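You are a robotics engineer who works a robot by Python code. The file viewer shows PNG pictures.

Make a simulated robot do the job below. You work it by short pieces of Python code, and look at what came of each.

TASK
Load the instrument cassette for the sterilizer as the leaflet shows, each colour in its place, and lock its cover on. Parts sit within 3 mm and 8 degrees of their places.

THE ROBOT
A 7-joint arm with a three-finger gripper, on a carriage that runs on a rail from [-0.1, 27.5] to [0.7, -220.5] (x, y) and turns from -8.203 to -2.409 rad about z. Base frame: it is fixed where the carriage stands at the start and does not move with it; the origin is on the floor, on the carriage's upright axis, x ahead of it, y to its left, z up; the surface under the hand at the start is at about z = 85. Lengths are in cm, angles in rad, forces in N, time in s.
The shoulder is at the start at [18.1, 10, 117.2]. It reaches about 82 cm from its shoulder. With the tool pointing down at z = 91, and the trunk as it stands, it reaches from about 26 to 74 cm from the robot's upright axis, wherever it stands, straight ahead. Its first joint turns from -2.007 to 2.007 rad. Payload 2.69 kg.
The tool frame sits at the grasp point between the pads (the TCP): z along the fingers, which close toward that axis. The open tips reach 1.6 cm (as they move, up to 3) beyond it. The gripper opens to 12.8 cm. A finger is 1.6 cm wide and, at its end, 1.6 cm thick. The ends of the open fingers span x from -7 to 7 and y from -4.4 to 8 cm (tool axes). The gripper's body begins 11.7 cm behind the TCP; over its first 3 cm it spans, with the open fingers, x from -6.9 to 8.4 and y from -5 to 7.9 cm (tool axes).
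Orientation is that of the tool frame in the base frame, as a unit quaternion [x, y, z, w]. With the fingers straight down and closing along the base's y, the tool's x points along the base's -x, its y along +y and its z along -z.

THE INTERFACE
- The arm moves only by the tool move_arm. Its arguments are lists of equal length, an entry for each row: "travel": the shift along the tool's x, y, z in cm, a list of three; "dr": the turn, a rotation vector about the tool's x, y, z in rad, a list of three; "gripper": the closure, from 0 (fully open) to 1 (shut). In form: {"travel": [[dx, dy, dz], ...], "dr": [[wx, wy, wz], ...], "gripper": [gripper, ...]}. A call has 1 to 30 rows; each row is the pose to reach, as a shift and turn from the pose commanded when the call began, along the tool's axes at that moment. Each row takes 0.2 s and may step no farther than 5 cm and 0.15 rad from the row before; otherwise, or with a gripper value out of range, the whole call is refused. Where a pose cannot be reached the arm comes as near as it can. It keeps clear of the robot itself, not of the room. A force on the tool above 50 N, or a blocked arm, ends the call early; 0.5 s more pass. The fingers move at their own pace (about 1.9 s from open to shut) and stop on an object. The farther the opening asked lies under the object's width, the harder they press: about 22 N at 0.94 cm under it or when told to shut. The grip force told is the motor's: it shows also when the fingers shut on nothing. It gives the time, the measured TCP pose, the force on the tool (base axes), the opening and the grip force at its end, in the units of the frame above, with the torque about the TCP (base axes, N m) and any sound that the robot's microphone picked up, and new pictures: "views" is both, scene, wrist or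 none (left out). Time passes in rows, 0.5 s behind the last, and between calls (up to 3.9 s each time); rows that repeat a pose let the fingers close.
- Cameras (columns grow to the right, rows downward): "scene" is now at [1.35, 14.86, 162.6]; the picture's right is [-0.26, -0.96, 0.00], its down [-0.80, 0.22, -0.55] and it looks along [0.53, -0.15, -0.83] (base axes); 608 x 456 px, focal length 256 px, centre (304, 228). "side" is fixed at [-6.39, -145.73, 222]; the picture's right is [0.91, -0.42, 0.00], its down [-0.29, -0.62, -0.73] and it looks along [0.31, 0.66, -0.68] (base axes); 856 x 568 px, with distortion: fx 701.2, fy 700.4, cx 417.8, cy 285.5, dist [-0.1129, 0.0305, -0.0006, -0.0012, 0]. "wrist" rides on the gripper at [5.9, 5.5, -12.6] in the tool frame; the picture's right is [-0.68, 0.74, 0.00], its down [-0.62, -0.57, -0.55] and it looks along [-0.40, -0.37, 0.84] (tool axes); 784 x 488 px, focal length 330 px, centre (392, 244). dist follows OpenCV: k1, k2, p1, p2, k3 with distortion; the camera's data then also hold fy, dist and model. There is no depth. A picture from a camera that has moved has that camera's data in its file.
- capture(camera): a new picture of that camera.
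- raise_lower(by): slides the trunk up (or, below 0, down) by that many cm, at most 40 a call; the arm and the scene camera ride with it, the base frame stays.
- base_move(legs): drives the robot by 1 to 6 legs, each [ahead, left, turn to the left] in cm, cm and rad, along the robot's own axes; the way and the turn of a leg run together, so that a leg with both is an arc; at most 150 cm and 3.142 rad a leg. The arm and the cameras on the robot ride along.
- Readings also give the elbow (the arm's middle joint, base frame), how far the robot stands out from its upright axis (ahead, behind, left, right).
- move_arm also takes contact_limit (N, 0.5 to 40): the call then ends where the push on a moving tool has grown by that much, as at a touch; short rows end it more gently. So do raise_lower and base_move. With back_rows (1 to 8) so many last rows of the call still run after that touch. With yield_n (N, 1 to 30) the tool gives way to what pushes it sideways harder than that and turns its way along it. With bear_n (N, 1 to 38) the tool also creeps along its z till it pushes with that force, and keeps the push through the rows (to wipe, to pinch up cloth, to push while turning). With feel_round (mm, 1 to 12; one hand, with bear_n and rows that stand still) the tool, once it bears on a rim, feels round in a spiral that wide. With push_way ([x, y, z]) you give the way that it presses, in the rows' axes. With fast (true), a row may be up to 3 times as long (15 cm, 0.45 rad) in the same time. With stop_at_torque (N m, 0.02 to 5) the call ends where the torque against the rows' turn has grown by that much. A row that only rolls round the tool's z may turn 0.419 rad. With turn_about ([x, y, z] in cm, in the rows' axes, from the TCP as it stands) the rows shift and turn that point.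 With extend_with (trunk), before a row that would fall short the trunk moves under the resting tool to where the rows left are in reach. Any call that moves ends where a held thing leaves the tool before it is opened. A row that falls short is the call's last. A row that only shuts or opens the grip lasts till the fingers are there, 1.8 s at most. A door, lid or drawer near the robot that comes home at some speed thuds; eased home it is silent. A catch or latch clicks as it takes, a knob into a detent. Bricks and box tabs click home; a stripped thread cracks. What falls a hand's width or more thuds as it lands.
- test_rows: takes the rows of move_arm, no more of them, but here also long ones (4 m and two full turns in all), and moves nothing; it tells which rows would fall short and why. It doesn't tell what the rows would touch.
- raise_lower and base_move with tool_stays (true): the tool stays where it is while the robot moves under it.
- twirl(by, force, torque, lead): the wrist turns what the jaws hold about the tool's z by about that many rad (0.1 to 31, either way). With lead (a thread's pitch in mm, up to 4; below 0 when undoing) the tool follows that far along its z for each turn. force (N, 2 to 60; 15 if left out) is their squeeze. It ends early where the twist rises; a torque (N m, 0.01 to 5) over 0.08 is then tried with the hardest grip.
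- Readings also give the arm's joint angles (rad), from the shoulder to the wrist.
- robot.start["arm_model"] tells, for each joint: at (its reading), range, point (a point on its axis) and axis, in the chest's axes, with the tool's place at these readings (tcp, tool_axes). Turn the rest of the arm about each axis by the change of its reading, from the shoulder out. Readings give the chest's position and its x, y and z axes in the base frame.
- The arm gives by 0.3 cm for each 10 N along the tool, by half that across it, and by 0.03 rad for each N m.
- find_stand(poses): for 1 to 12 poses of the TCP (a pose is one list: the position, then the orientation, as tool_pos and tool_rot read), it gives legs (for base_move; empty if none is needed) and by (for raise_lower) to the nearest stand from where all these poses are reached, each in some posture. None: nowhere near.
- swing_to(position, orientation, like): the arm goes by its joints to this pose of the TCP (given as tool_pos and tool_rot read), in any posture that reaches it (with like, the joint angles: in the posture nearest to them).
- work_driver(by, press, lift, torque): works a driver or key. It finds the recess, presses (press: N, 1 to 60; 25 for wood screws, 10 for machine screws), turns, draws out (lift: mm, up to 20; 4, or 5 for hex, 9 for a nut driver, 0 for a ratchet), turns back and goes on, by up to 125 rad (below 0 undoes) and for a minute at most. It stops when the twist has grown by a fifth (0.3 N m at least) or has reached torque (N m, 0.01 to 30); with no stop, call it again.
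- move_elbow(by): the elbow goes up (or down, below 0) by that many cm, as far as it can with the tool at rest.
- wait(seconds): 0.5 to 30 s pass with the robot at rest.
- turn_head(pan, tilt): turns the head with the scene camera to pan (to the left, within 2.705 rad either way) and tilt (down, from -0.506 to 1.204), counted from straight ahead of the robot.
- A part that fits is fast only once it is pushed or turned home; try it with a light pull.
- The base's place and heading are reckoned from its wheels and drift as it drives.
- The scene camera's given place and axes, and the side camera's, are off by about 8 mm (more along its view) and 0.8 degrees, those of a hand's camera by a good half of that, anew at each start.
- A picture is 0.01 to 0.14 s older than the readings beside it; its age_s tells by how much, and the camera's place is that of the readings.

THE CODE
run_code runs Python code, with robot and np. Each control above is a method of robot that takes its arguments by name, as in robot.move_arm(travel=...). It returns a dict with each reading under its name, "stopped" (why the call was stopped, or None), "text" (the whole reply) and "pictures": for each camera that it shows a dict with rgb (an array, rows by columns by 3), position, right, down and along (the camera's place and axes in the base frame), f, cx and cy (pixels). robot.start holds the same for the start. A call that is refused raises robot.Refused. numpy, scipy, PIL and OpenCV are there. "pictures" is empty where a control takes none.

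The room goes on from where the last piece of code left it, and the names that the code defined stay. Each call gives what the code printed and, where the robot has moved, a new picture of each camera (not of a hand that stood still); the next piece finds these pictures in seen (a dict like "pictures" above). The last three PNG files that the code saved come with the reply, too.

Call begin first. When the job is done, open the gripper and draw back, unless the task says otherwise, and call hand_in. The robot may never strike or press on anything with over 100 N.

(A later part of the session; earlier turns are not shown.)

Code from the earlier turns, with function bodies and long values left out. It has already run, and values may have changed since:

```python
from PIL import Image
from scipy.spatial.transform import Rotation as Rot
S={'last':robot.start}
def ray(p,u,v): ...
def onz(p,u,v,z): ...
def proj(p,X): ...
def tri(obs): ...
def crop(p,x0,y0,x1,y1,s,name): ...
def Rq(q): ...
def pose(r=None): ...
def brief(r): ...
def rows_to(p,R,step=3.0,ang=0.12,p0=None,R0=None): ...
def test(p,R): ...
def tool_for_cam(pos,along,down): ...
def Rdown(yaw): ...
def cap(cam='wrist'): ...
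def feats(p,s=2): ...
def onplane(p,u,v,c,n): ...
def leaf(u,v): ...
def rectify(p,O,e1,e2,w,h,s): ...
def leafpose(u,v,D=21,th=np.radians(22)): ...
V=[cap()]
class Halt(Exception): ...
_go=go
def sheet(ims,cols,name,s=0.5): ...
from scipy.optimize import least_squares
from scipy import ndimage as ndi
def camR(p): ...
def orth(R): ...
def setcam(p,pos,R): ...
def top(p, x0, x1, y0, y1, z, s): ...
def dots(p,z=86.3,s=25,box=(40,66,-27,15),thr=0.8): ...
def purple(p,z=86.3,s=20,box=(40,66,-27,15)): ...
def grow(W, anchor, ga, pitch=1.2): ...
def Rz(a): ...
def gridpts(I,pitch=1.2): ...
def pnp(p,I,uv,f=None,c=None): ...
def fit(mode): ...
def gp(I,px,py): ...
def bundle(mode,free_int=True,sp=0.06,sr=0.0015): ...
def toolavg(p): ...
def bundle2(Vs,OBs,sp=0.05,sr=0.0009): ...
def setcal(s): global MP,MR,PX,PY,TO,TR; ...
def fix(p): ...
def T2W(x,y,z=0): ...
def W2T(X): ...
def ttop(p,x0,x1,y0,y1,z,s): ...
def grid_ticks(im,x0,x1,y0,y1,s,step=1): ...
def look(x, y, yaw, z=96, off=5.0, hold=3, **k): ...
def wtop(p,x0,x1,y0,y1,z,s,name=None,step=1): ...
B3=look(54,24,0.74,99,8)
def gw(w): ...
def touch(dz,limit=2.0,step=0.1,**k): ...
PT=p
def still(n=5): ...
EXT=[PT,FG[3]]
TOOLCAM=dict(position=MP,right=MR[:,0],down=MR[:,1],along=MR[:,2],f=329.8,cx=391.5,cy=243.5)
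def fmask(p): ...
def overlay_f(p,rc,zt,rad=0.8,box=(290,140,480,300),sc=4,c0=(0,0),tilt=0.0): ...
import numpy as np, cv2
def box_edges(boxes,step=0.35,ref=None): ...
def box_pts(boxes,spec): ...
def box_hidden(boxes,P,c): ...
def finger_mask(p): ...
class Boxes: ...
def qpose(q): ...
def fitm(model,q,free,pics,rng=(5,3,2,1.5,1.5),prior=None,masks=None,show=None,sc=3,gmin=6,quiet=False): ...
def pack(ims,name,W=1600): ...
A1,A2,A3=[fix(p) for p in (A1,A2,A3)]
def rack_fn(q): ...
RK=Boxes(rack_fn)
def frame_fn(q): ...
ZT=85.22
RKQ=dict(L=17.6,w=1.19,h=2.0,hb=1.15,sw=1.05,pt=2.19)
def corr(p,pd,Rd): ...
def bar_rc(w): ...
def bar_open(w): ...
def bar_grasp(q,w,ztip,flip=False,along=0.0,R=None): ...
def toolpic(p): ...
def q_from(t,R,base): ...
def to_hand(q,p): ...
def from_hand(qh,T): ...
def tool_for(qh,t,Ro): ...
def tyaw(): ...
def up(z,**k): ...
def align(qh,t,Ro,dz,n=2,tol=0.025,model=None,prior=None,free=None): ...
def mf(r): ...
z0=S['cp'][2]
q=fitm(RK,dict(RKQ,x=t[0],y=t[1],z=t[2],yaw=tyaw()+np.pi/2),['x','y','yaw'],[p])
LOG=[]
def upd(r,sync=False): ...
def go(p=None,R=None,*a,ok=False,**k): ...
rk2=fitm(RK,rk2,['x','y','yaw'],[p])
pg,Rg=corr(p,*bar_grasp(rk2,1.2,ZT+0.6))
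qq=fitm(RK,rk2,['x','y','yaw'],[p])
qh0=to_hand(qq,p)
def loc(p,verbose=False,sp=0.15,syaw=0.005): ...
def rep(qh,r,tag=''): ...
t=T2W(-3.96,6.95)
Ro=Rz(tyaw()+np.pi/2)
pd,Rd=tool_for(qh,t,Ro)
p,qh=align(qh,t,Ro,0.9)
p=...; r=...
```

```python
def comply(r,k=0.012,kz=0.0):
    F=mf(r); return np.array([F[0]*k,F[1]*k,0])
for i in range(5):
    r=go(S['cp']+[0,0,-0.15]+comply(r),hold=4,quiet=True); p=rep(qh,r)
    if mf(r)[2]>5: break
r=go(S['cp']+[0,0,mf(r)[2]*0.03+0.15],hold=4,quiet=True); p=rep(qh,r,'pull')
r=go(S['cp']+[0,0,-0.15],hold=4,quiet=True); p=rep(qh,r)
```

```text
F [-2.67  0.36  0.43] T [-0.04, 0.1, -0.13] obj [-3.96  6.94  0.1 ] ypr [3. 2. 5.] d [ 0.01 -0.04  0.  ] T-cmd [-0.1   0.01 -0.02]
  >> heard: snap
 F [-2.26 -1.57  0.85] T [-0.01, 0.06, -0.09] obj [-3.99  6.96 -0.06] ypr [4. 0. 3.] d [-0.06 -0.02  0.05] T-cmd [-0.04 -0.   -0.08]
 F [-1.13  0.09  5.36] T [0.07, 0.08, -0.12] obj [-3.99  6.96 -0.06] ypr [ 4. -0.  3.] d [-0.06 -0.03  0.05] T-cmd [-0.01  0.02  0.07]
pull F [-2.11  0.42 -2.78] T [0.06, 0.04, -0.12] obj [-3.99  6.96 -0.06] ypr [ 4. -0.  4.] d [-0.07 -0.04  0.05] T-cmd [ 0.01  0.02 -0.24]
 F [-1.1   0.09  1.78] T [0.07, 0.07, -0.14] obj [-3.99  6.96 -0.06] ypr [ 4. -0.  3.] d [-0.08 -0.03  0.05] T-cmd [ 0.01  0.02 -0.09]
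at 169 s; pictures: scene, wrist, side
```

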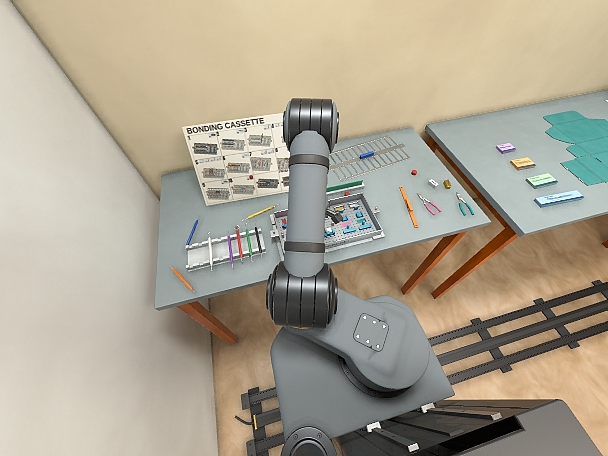

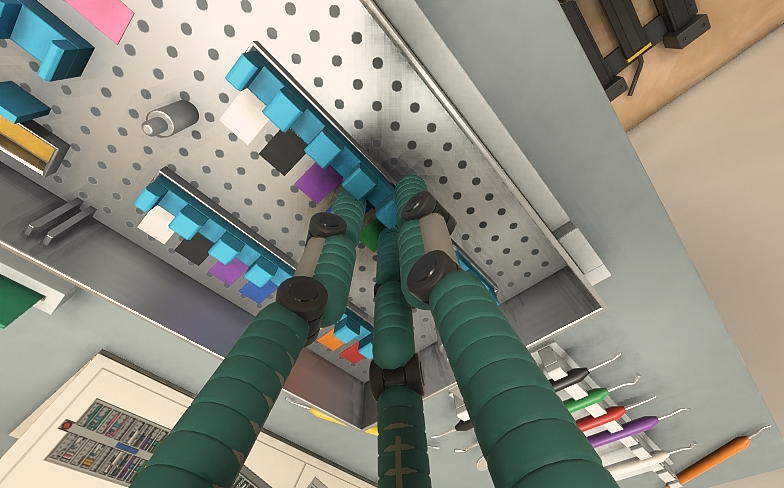

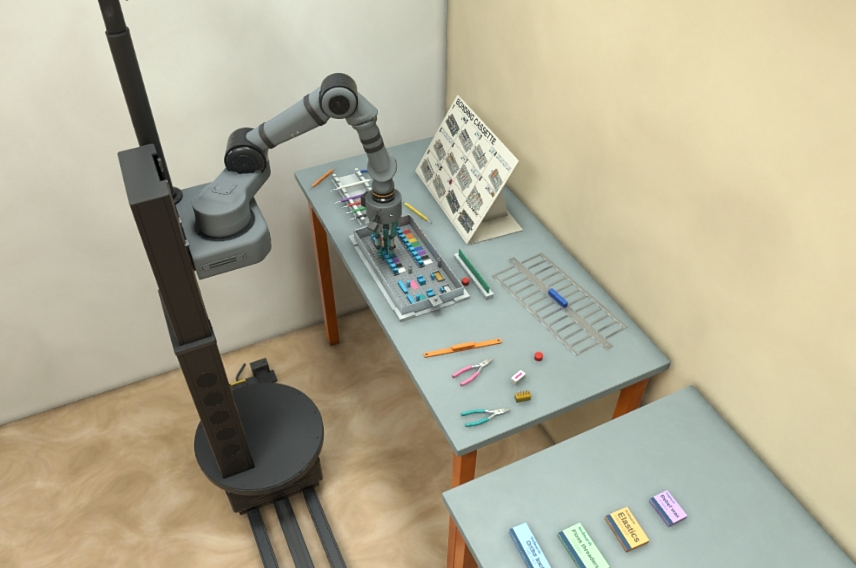

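```python
r=go(g=gw(3.2),hold=3); up(96.5,step=1.5)
go([55,-10,97],Rdown(0.74),g=0,quiet=True)
C1=look(67,-17,0.74,96,9); print(S['last']['joint angles'])
C2=look(66,-14,-0.3,96,10)
C3=look(66,-21,1.8,96,10)
C1,C2,C3=[loc(c,True) for c in (C1,C2,C3)]
sheet([C1,C2,C3],2,'a.png',1)
```

```text
t 170.5 pos [49.07  0.55 88.86] rv [ 0.71 -0.7   0.   -0.  ] F [0.4, 0.3, -0.4] T [-0.02, 0.0, 0.01] w 3.19 ff 0.0 stop None
[-0.164, 0.583, 1.094, 1.025, -0.332, 1.201, -1.487]
loc n 28 d [-0.03 -0.09  0.02] [ 0.87 -0.13  1.53] rms 0.25
loc n 78 d [-0.04 -0.01 -0.01] [0.42 0.2  1.9 ] rms 0.15
loc n 61 d [-0.    0.02  0.08] [-0.07 -1.21  0.04] rms 0.13
at 183 s; pictures: scene, wrist, side, a.png
```

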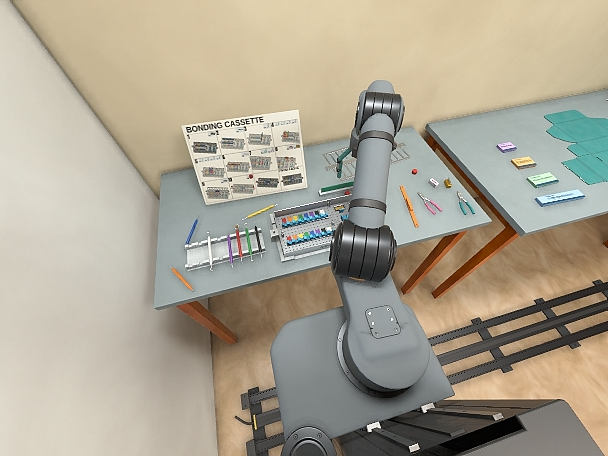

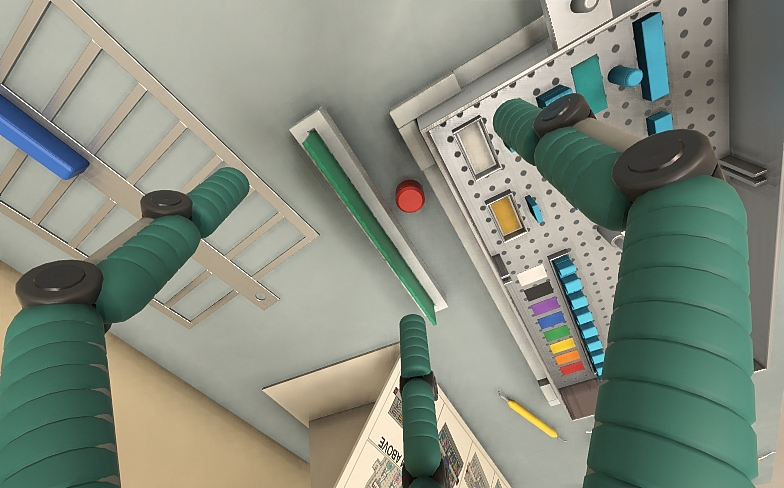

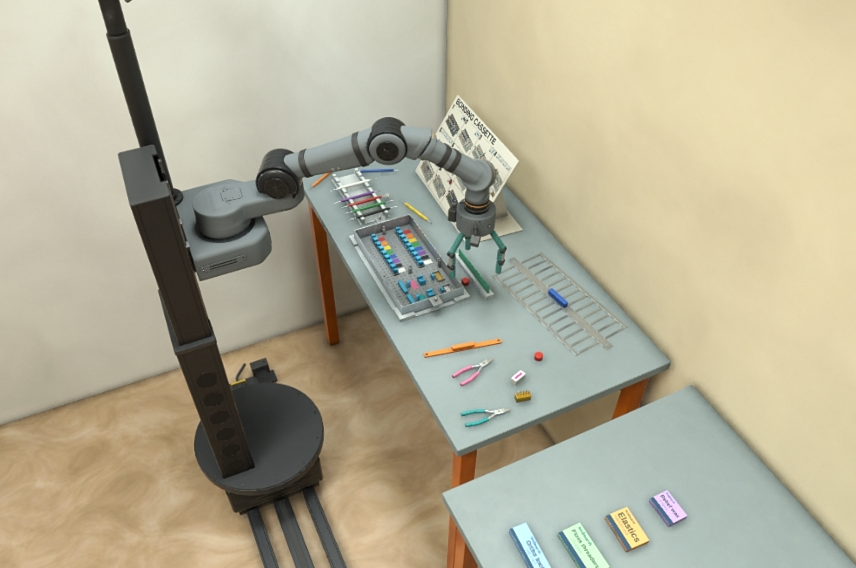

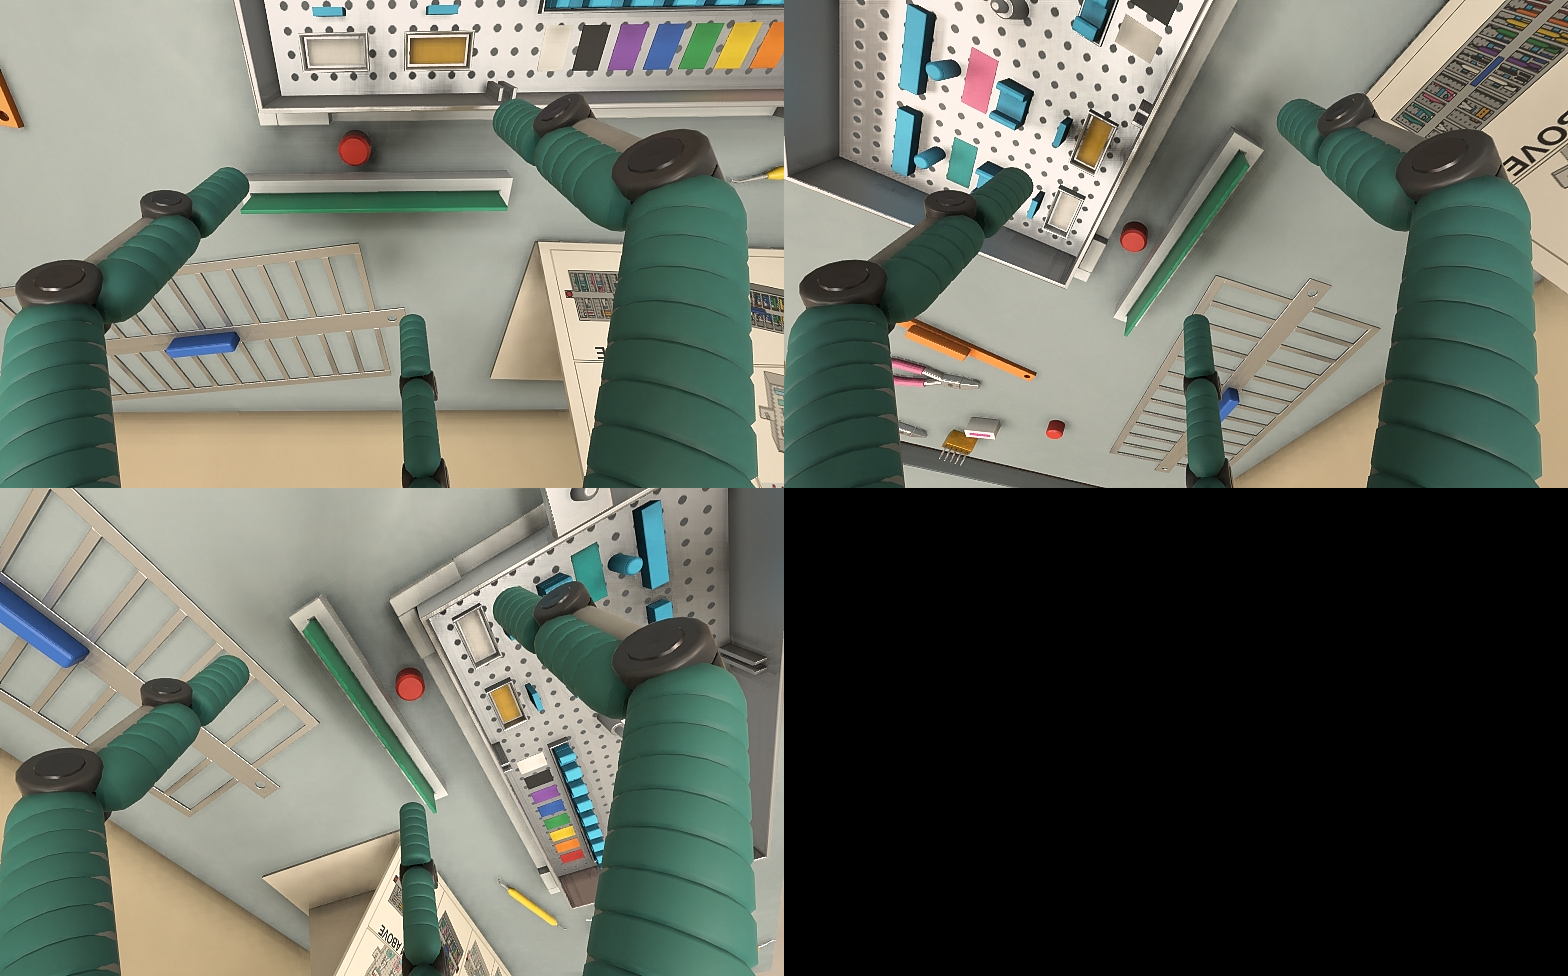

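```python
print(tri([(C1,507,208),(C2,1247-784,153),(C3,436,323)]),tri([(C1,240,211),(C2,1127-784,334),(C3,305,137)]))
print(tri([(C1,514,199),(C2,1263-784,151)]),tri([(C1,514,178),(C2,1243-784,131),(C3,448,308)]))
def div_fn(q):
    B=[([-q['L']/2,-q['w']/2,0],[q['L']/2,q['w']/2,q['h']])]
    if q.get('stand',1): B.append(([-q['SL']/2,-q['sw']/2+q['sy'],-0.2],[q['SL']/2,q['sw']/2+q['sy'],q['sh']]))
    return B
DV=Boxes(div_fn)
dv=fitm(DV,dict(x=68.4,y=-18,z=85.4,yaw=np.pi/2,L=17.7,w=0.3,h=3.4,SL=19.6,sw=2.0,sy=0,sh=1.0),['x','y','yaw','L','w','h','SL','sw','sy','sh'],[C1,C2,C3],show='a.png')
VL=[loc(p,sp=0.3) for p in V]; PTl=loc(PT,sp=0.3); E2=loc(EXT[-1],sp=0.3)
def tray_fn(q):
    a,b,h,t=q['a'],q['b'],q['h'],q['t']; B=[([-a-t,-b-t,-.2],[a+t,b+t,0])]
    B+=[([-a-t,-b-t,0],[-a,b+t,h]),([a,-b-t,0],[a+t,b+t,h]),([-a,-b-t,0],[a,-b,h]),([-a,b,0],[a,b+t,h])]
    for s in (-1,1):
        for k in (-1,1):
            ys=sorted([q['ys']+k*q['g']/2,q['ys']+k*(q['g']/2+q['rt'])]); xs=sorted([s*a,s*(a-q['rl'])]); B.append(([xs[0],ys[0],0],[xs[1],ys[1],q['rh']]))
        ys=sorted([s*(b+t),s*(b+t+q['ll'])]); B.append(([-q['lw']/2,ys[0],h-.3],[q['lw']/2,ys[1],h]))
    return B
TM=Boxes(tray_fn,0.25)
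tq=fitm(TM,dict(x=TO[0],y=TO[1],z=TO[2],yaw=tyaw(),a=9,b=17.75,h=4.0,t=0.2,ys=-4.05,g=0.45,rt=0.2,rl=0.7,rh=3.4,ll=2.6,lw=2.6),['a','b','h','t','ys','g','rt','rl','rh','ll','lw'],VL+[PTl,E2],rng=(5,4,3,2,1.5,1.5))
fitm(TM,tq,['h'],[VL[6],E2],rng=(1.5,),show='b.png',sc=2);
```

```text
(array([68.25, -8.96, 88.48]), [0.27, 0.27, 0.06]) (array([ 68.41, -27.28,  88.66]), [0.07, 0.13, 0.19])
(array([68.77, -8.31, 87.42]), [0.39, 0.39]) (array([67.3 , -8.16, 86.52]), [0.17, 0.26, 0.14])
{'x': 68.32, 'y': -18.27, 'yaw': 1.5753, 'L': 18.0, 'w': 0.28, 'h': 3.58, 'SL': 19.24, 'sw': 2.41, 'sy': -0.38, 'sh': -0.2} n [146, 418, 418] med 0.09
{'a': 8.99, 'b': 17.76, 'h': 3.72, 't': 0.02, 'ys': -3.99, 'g': 0.36, 'rt': 0.0, 'rl': 0.71, 'rh': 2.93, 'll': 3.1, 'lw': 2.68} n [899, 1213, 1147, 939, 1123, 932, 949, 1285, 1253, 1052, 1090] med 0.21
{'h': 3.74} n [944, 1087] med 0.23
at 183 s; pictures: a.png, b.png
```

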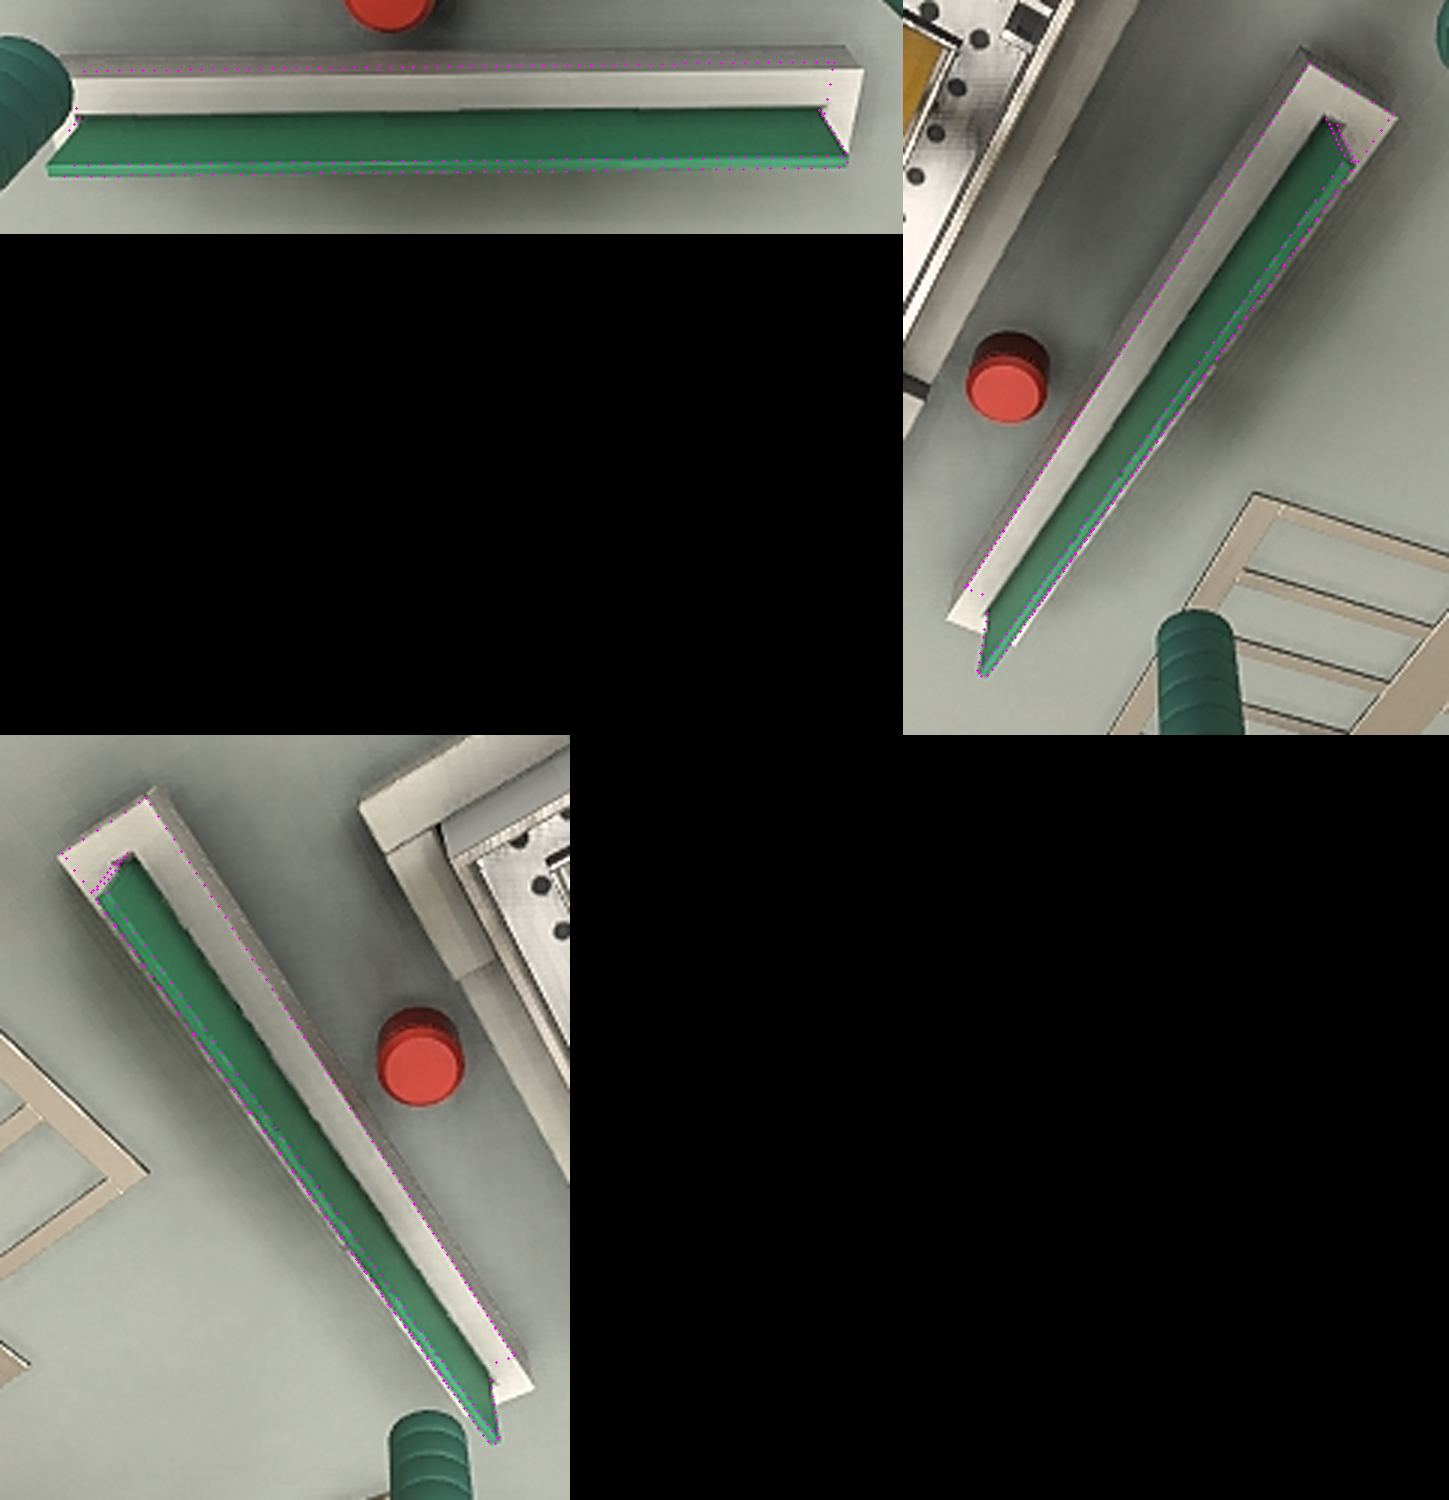

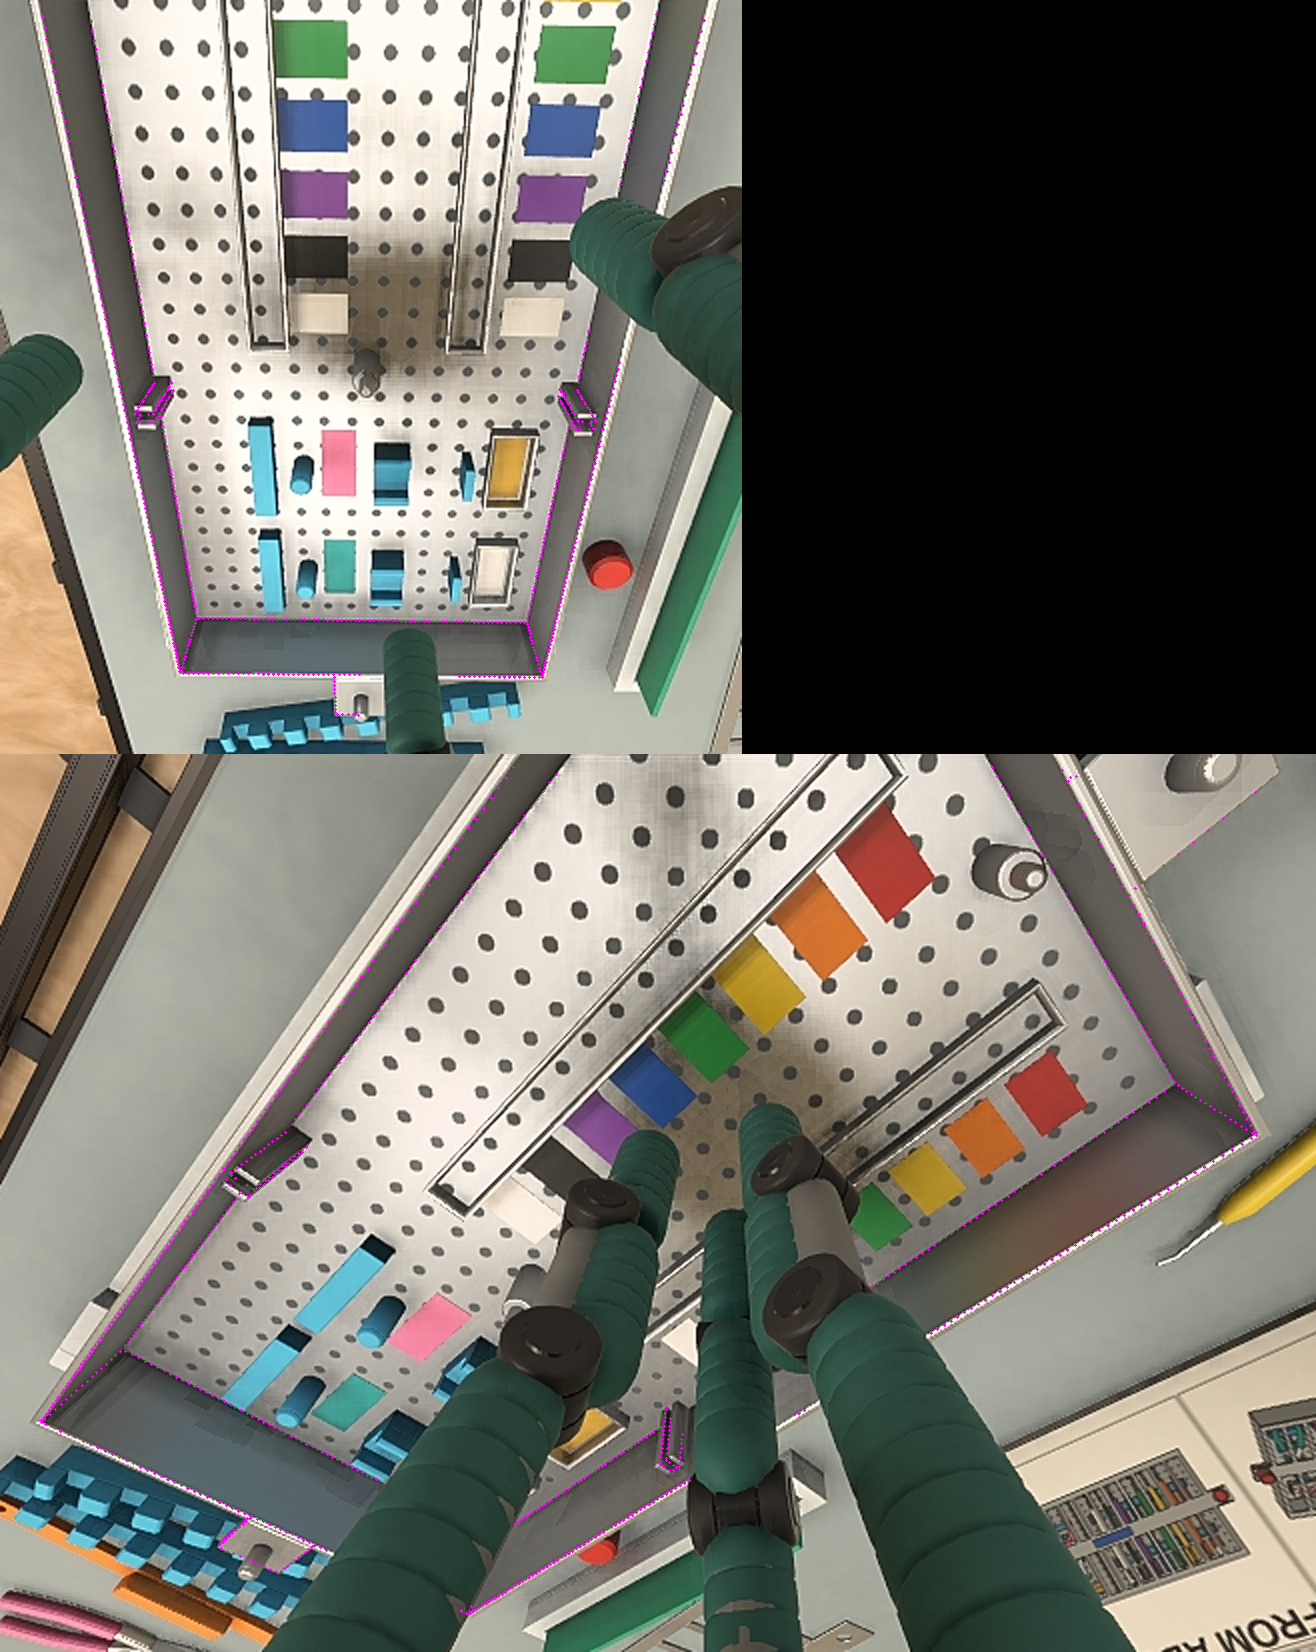

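```python
def tpatch(p,x,y,z,h=1.5,s=80,hy=None):
    hy=hy or h
    im=ttop(p,x-h,x+h,y-hy,y+hy,z,s); c=(int(hy*s),int(h*s))
    for k in np.arange(-6,6.1,0.5):
        cv2.circle(im,(int(c[0]+k*s),c[1]),1,(255,0,0),-1); cv2.circle(im,(c[0],int(c[1]+k*s)),1,(255,0,0),-1)
    im[:,-2:]=0; im[-2:]=0; return im
ims=[]
for (x,y,z),vs in [((8.6,-4.0,3.0),[VL[0],VL[1],VL[3],VL[6],VL[8],C1]),((-8.6,-4.0,3.0),[VL[0],VL[2],VL[6],VL[7],VL[8],PTl]),((0,-2.7,3.0),[VL[0],VL[1],VL[2],VL[5],VL[7],VL[8]]),((0,16.6,3.0),[VL[0],VL[2],VL[3],VL[7],E2,PTl]),((0,19.4,4.7),[VL[3],VL[4],VL[5],VL[7],E2,loc(B3,sp=.3)])]:
    ims+=[tpatch(p,x,y,z) for p in vs]
pack(ims,'a.png',1450)
```

```text
at 183 s; pictures: a.png
```

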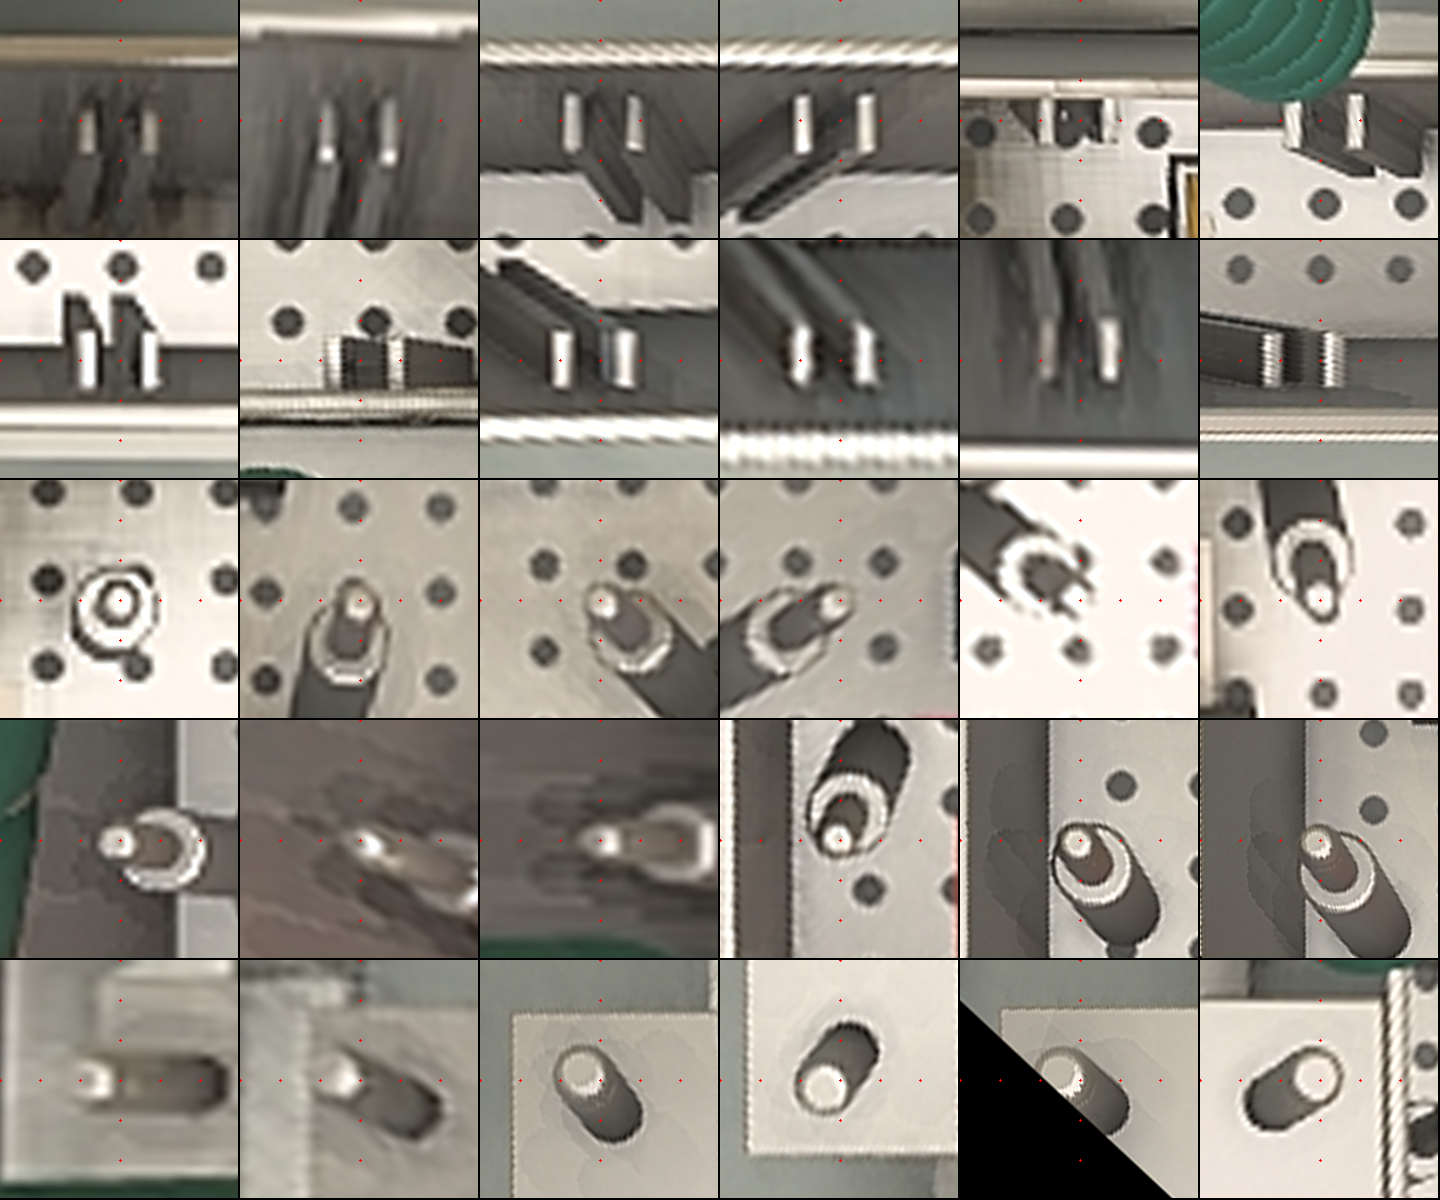

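```python
DV=Boxes(div_fn)
dv=dict(x=68.3,y=-18.15,z=ZT,yaw=np.pi/2+0.004,L=17.8,w=0.3,h=3.7,SL=19.7,sw=2.0,sy=0,sh=1.2)
dv=fitm(DV,dv,['x','y','yaw','L','h','SL','sw','sh'],[C1,C2,C3,A3],rng=(3,2,1.5,1.5),prior=dict(sh=0.2))
pg,Rg=bar_grasp(dv,0.3,ZT+dv['h']-1.35,along=2.0); print(pg,test(pg,Rg))
go(pg+[0,0,5],Rg,quiet=True)
go(pg+[0,0,2.0],Rg,g=gw(2.6),hold=4,quiet=True)
p=fix(cap()); C4=p
dv=fitm(DV,dv,['x','y','yaw','L','h','SL','sw','sh'],[C1,C2,C3,C4],rng=(3,2,1.5,1.5),prior=dict(sh=0.2))
dv1=fitm(DV,dv,['x','y','yaw'],[p],rng=(3,2,1.5,1.5),show='a.png',sc=4)
```

```text
{'x': 68.27, 'y': -18.22, 'yaw': 1.5752, 'L': 17.87, 'h': 3.9, 'SL': 19.53, 'sw': 2.26, 'sh': 1.32} n [262, 360, 359, 262] med 0.18
[ 68.58 -16.22  90.57] every row is in reach
{'x': 68.28, 'y': -18.22, 'yaw': 1.5751, 'L': 17.86, 'h': 3.86, 'SL': 19.53, 'sw': 2.27, 'sh': 1.29} n [263, 360, 359, 149] med 0.14
{'x': 68.28, 'y': -18.19, 'yaw': 1.5742} n [150] med 0.13
at 185 s; pictures: scene, wrist, side, a.png
```

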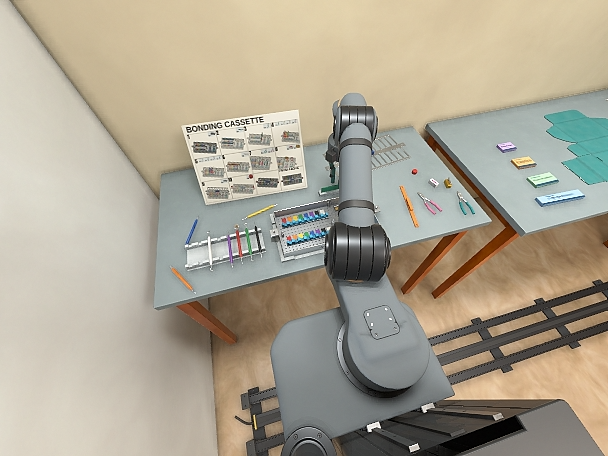

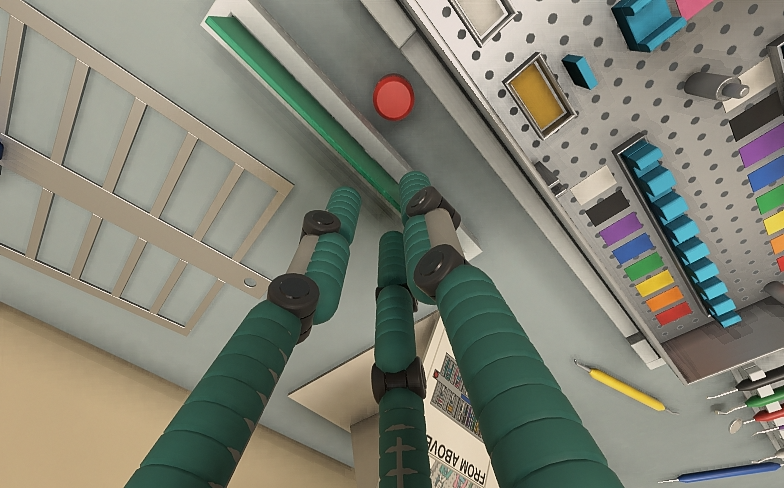

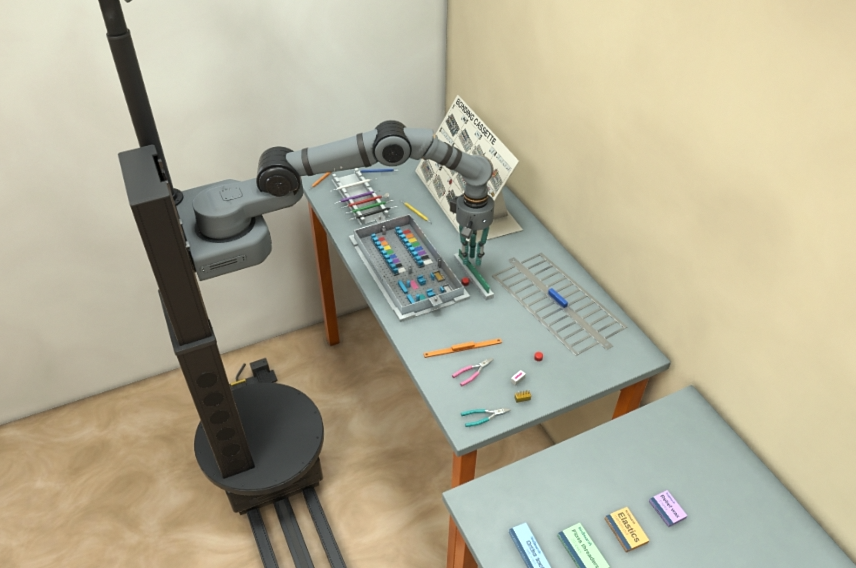

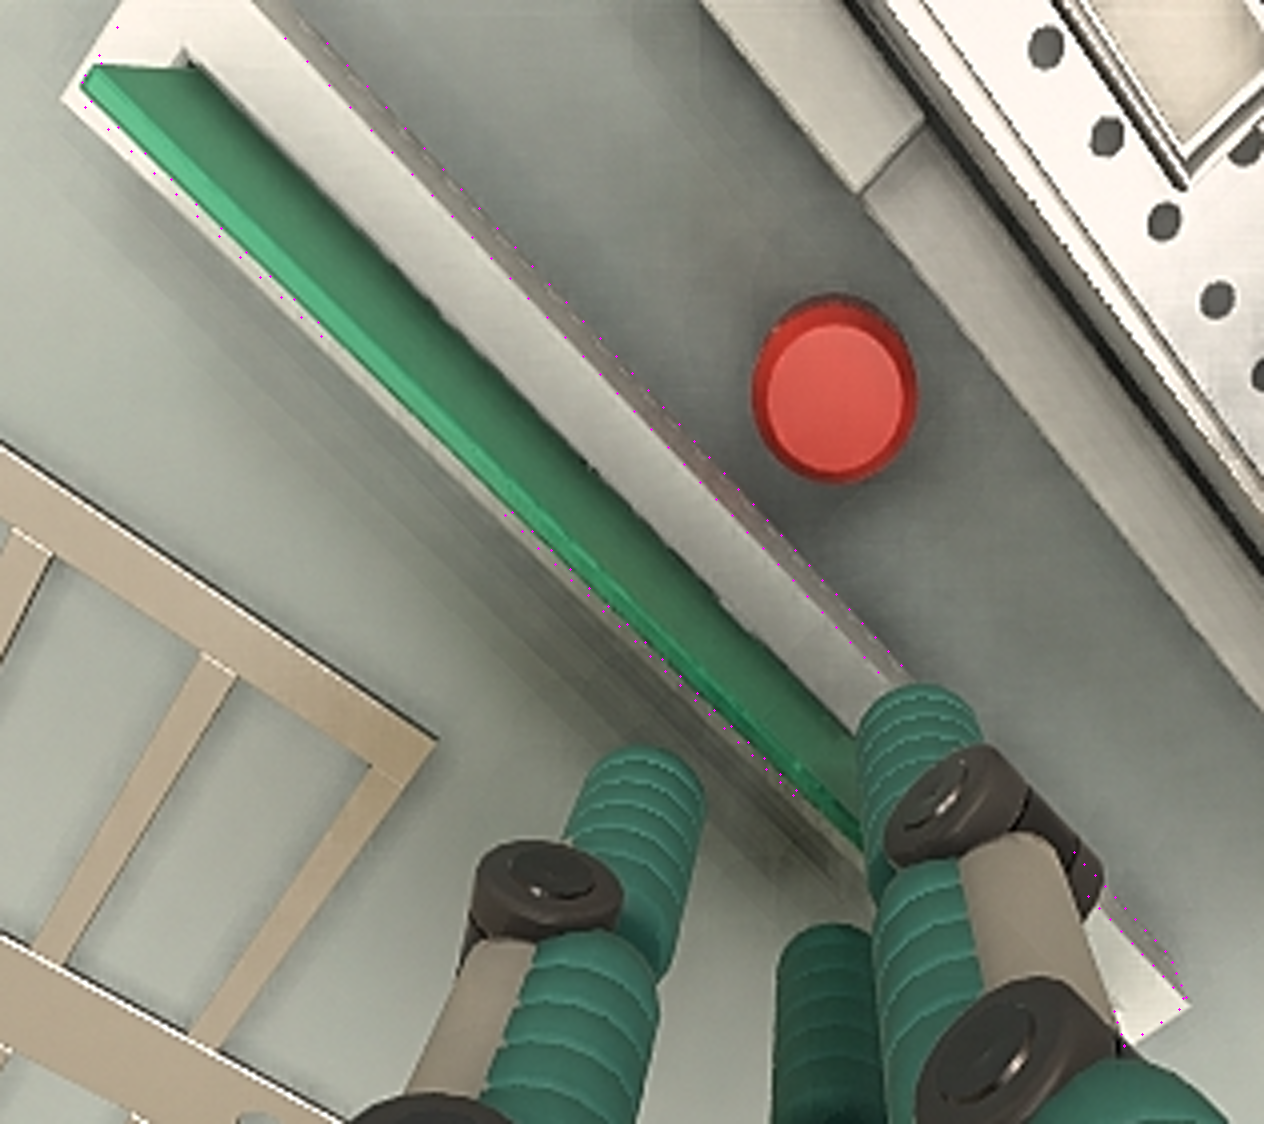

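```python
finger_mask_col=finger_mask
def finger_mask(p):
    if p['w']>8: return finger_mask_col(p)
    out=np.zeros((488,784),np.uint8); rc=p['w']/2+0.8
    ch=np.array([(rc,2.25,.84),(rc,-0.3,.88),(rc+.2,-1.2,1.2),(rc+.35,-4.6,1.3),(3.2+0.15*rc,-10.0,1.3)])
    for a in (90,210,330):
        u=np.array([np.cos(np.radians(a)),np.sin(np.radians(a)),0])
        for k in range(len(ch)-1):
            for f in np.linspace(0,1,14):
                r_,z,rad=ch[k]*(1-f)+ch[k+1]*f; c=u*r_+[0,0,z]; q=proj(TOOLCAM,c)
                cv2.circle(out,(int(q[0]),int(q[1])),int(rad*329.8/((c-MP)@MR[:,2]))+2,1,-1)
    return out>0
im=C4['rgb'].copy(); m=finger_mask(C4); im[m^ndi.binary_erosion(m)]=(255,0,0); Image.fromarray(im).save('b.png')
dv=fitm(DV,dv,['x','y','yaw','L','h'],[C1,C2,C3,C4],rng=(3,2,1.5,1.5))
dv1=fitm(DV,dv,['x','y','yaw'],[C4],rng=(3,2,1.5,1.5),show='a.png',sc=3)
pg,Rg=corr(C4,*bar_grasp(dv1,0.3,ZT+dv['h']-1.35,along=2.0)); print(pg)
go(pg+[0,0,1.9],Rg,quiet=True)
go(pg,Rg,step=0.4,contact_limit=4,hold=2)
p=fix(cap()); qq=fitm(DV,dv1,['x','y','yaw'],[p],rng=(3,2,1.5,1.5)); qh0=to_hand(qq,p); print(qpose(qh0)[0],qh0['yaw'])
```

```text
{'x': 68.28, 'y': -18.21, 'yaw': 1.5753, 'L': 17.84, 'h': 3.87} n [264, 359, 359, 195] med 0.15
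{'x': 68.28, 'y': -18.2, 'yaw': 1.5744} n [198] med 0.14
[ 68.42 -16.16  90.85]
t 187.4 pos [ 68.37 -16.17  90.84] rv [ 0.71 -0.71  0.   -0.  ] F [0.0, 0.2, 0.3] T [-0.03, -0.01, 0.01] w 2.55 ff 0.0 stop None
{'x': 68.33, 'y': -18.22, 'yaw': 1.5753} n [154] med 0.15
[-2.07  0.01 -5.6 ] 0.003283613757734315
at 187 s; pictures: scene, wrist, side, b.png, a.png
```

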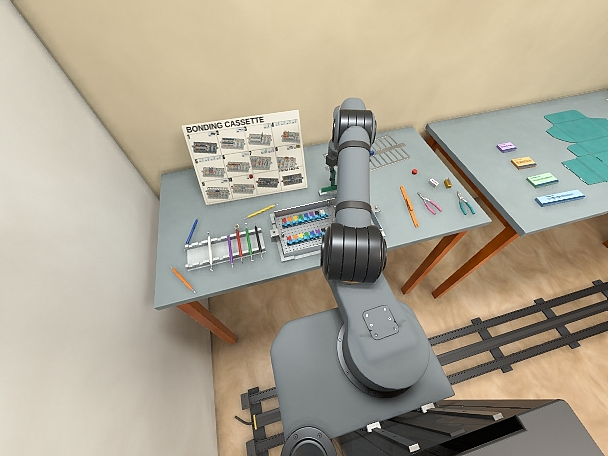

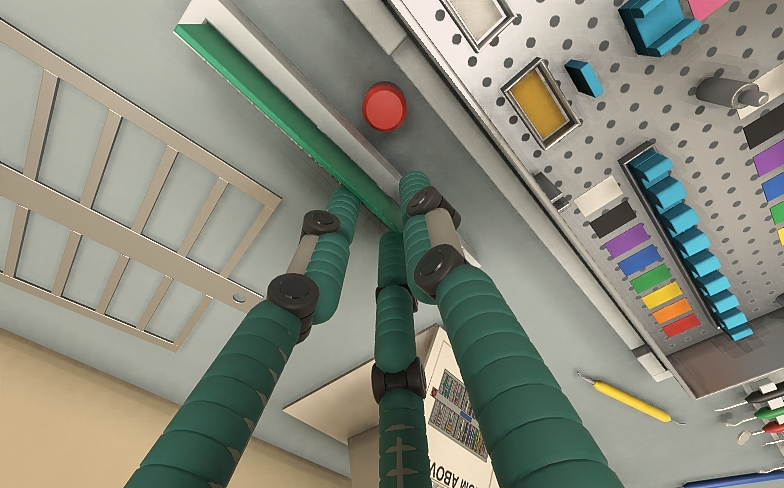

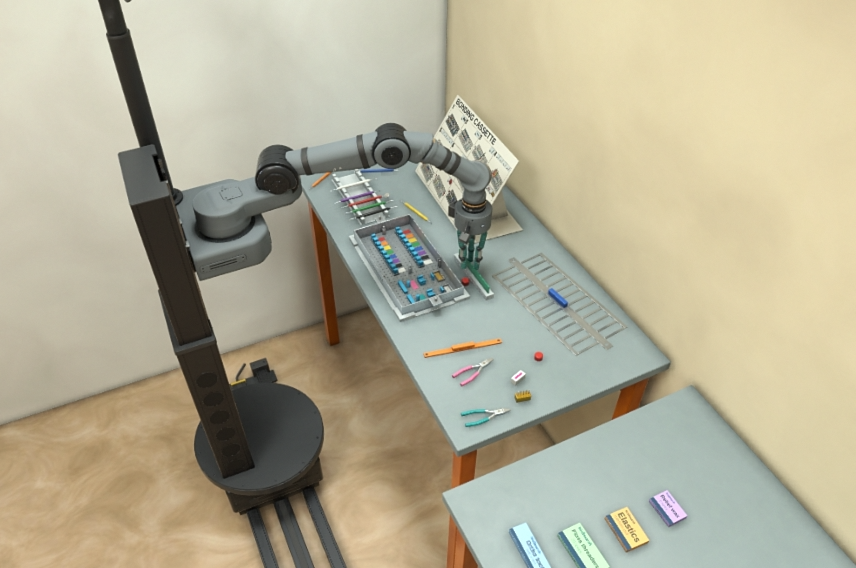

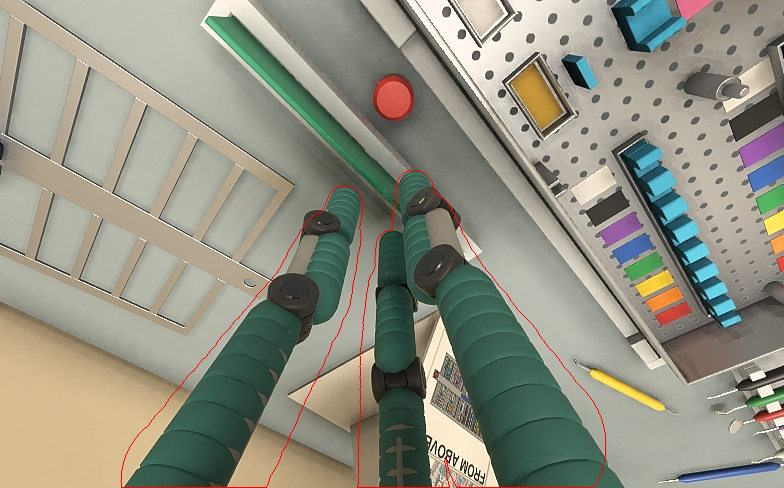

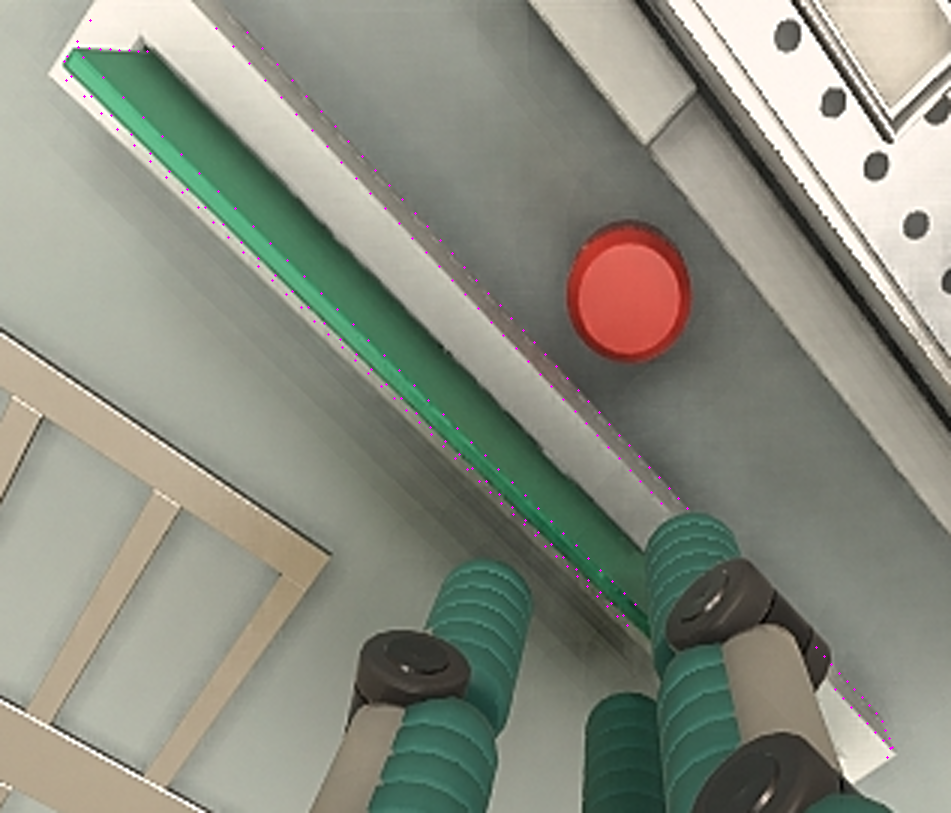

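```python
def center_on(model,q,graspfn,n=3,tol=0.06,free=('x','y','yaw'),gain=0.8,**k):
    for i in range(n+1):
        p=fix(cap()); q=fitm(model,q,list(free),[p],rng=(3,2,1.5,1.5),quiet=True,**k); pd,Rd=graspfn(q); e=pd-p['T'][0]; er=Rot.from_matrix(Rd@p['T'][1].T).as_rotvec()
        print('centre err',e,'mrad',er*1000)
        if i==n or (np.abs(e[:2]).max()<tol and abs(e[2])<0.12 and np.abs(er).max()<0.012): return p,q
        go(S['cp']+gain*e,Rot.from_rotvec(er*(np.abs(er)>0.008)).as_matrix()@S['cR'],step=0.3,hold=3,quiet=True)
p,qq=center_on(DV,qq,lambda q:bar_grasp(q,0.3,ZT+dv['h']-1.35,along=2.0)); qh0=to_hand(qq,p)
go(g=gw(1.3),hold=1,quiet=True); r=go(g=gw(0.1),hold=4)
go(S['cp']+[0,0,2.5],step=0.3,hold=2,contact_limit=8)
up(94.5,hold=2); brief(S['last'])
p=fix(cap())
DV2=Boxes(div_fn); H0=3.4
qh=dict(qh0,stand=0,y=0.317,yaw=0,pitch=0,roll=0,z=qh0['z']+qh0['h']-H0,h=H0); print(qpose(qh)[0])
qh=fitm(DV2,qh,['x','z','h','pitch'],[toolpic(p)],show='a.png',sc=4)
```

```text
centre err [ 0.3  -0.05 -0.28] mrad [-2.07  1.04  3.24]
centre err [ 0.02 -0.    0.02] mrad [-1.63  1.08  3.19]
t 190.8 pos [ 68.57 -16.32  90.52] rv [ 0.71 -0.71  0.   -0.  ] F [-0.1, 1.0, -0.5] T [0.02, 0.0, 0.03] w 0.91 ff 21.8 stop None
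t 193.2 pos [ 68.55 -16.26  93.08] rv [ 0.71 -0.71  0.   -0.  ] F [0.5, -0.4, -0.1] T [0.02, 0.01, 0.02] w 0.91 ff 21.8 stop None
t 194.0 pos [ 68.54 -16.08  94.39] rv [ 0.71 -0.71 -0.   -0.  ] F [0.0, -0.1, 0.4] T [0.0, 0.03, -0.02] w 0.91 ff 21.4 stop None
[-2.01  0.32 -4.83]
{'x': -2.02, 'z': -4.89, 'h': 3.39, 'pitch': 0.0028} n [120] med 0.08
at 194 s; pictures: scene, wrist, side, a.png
```

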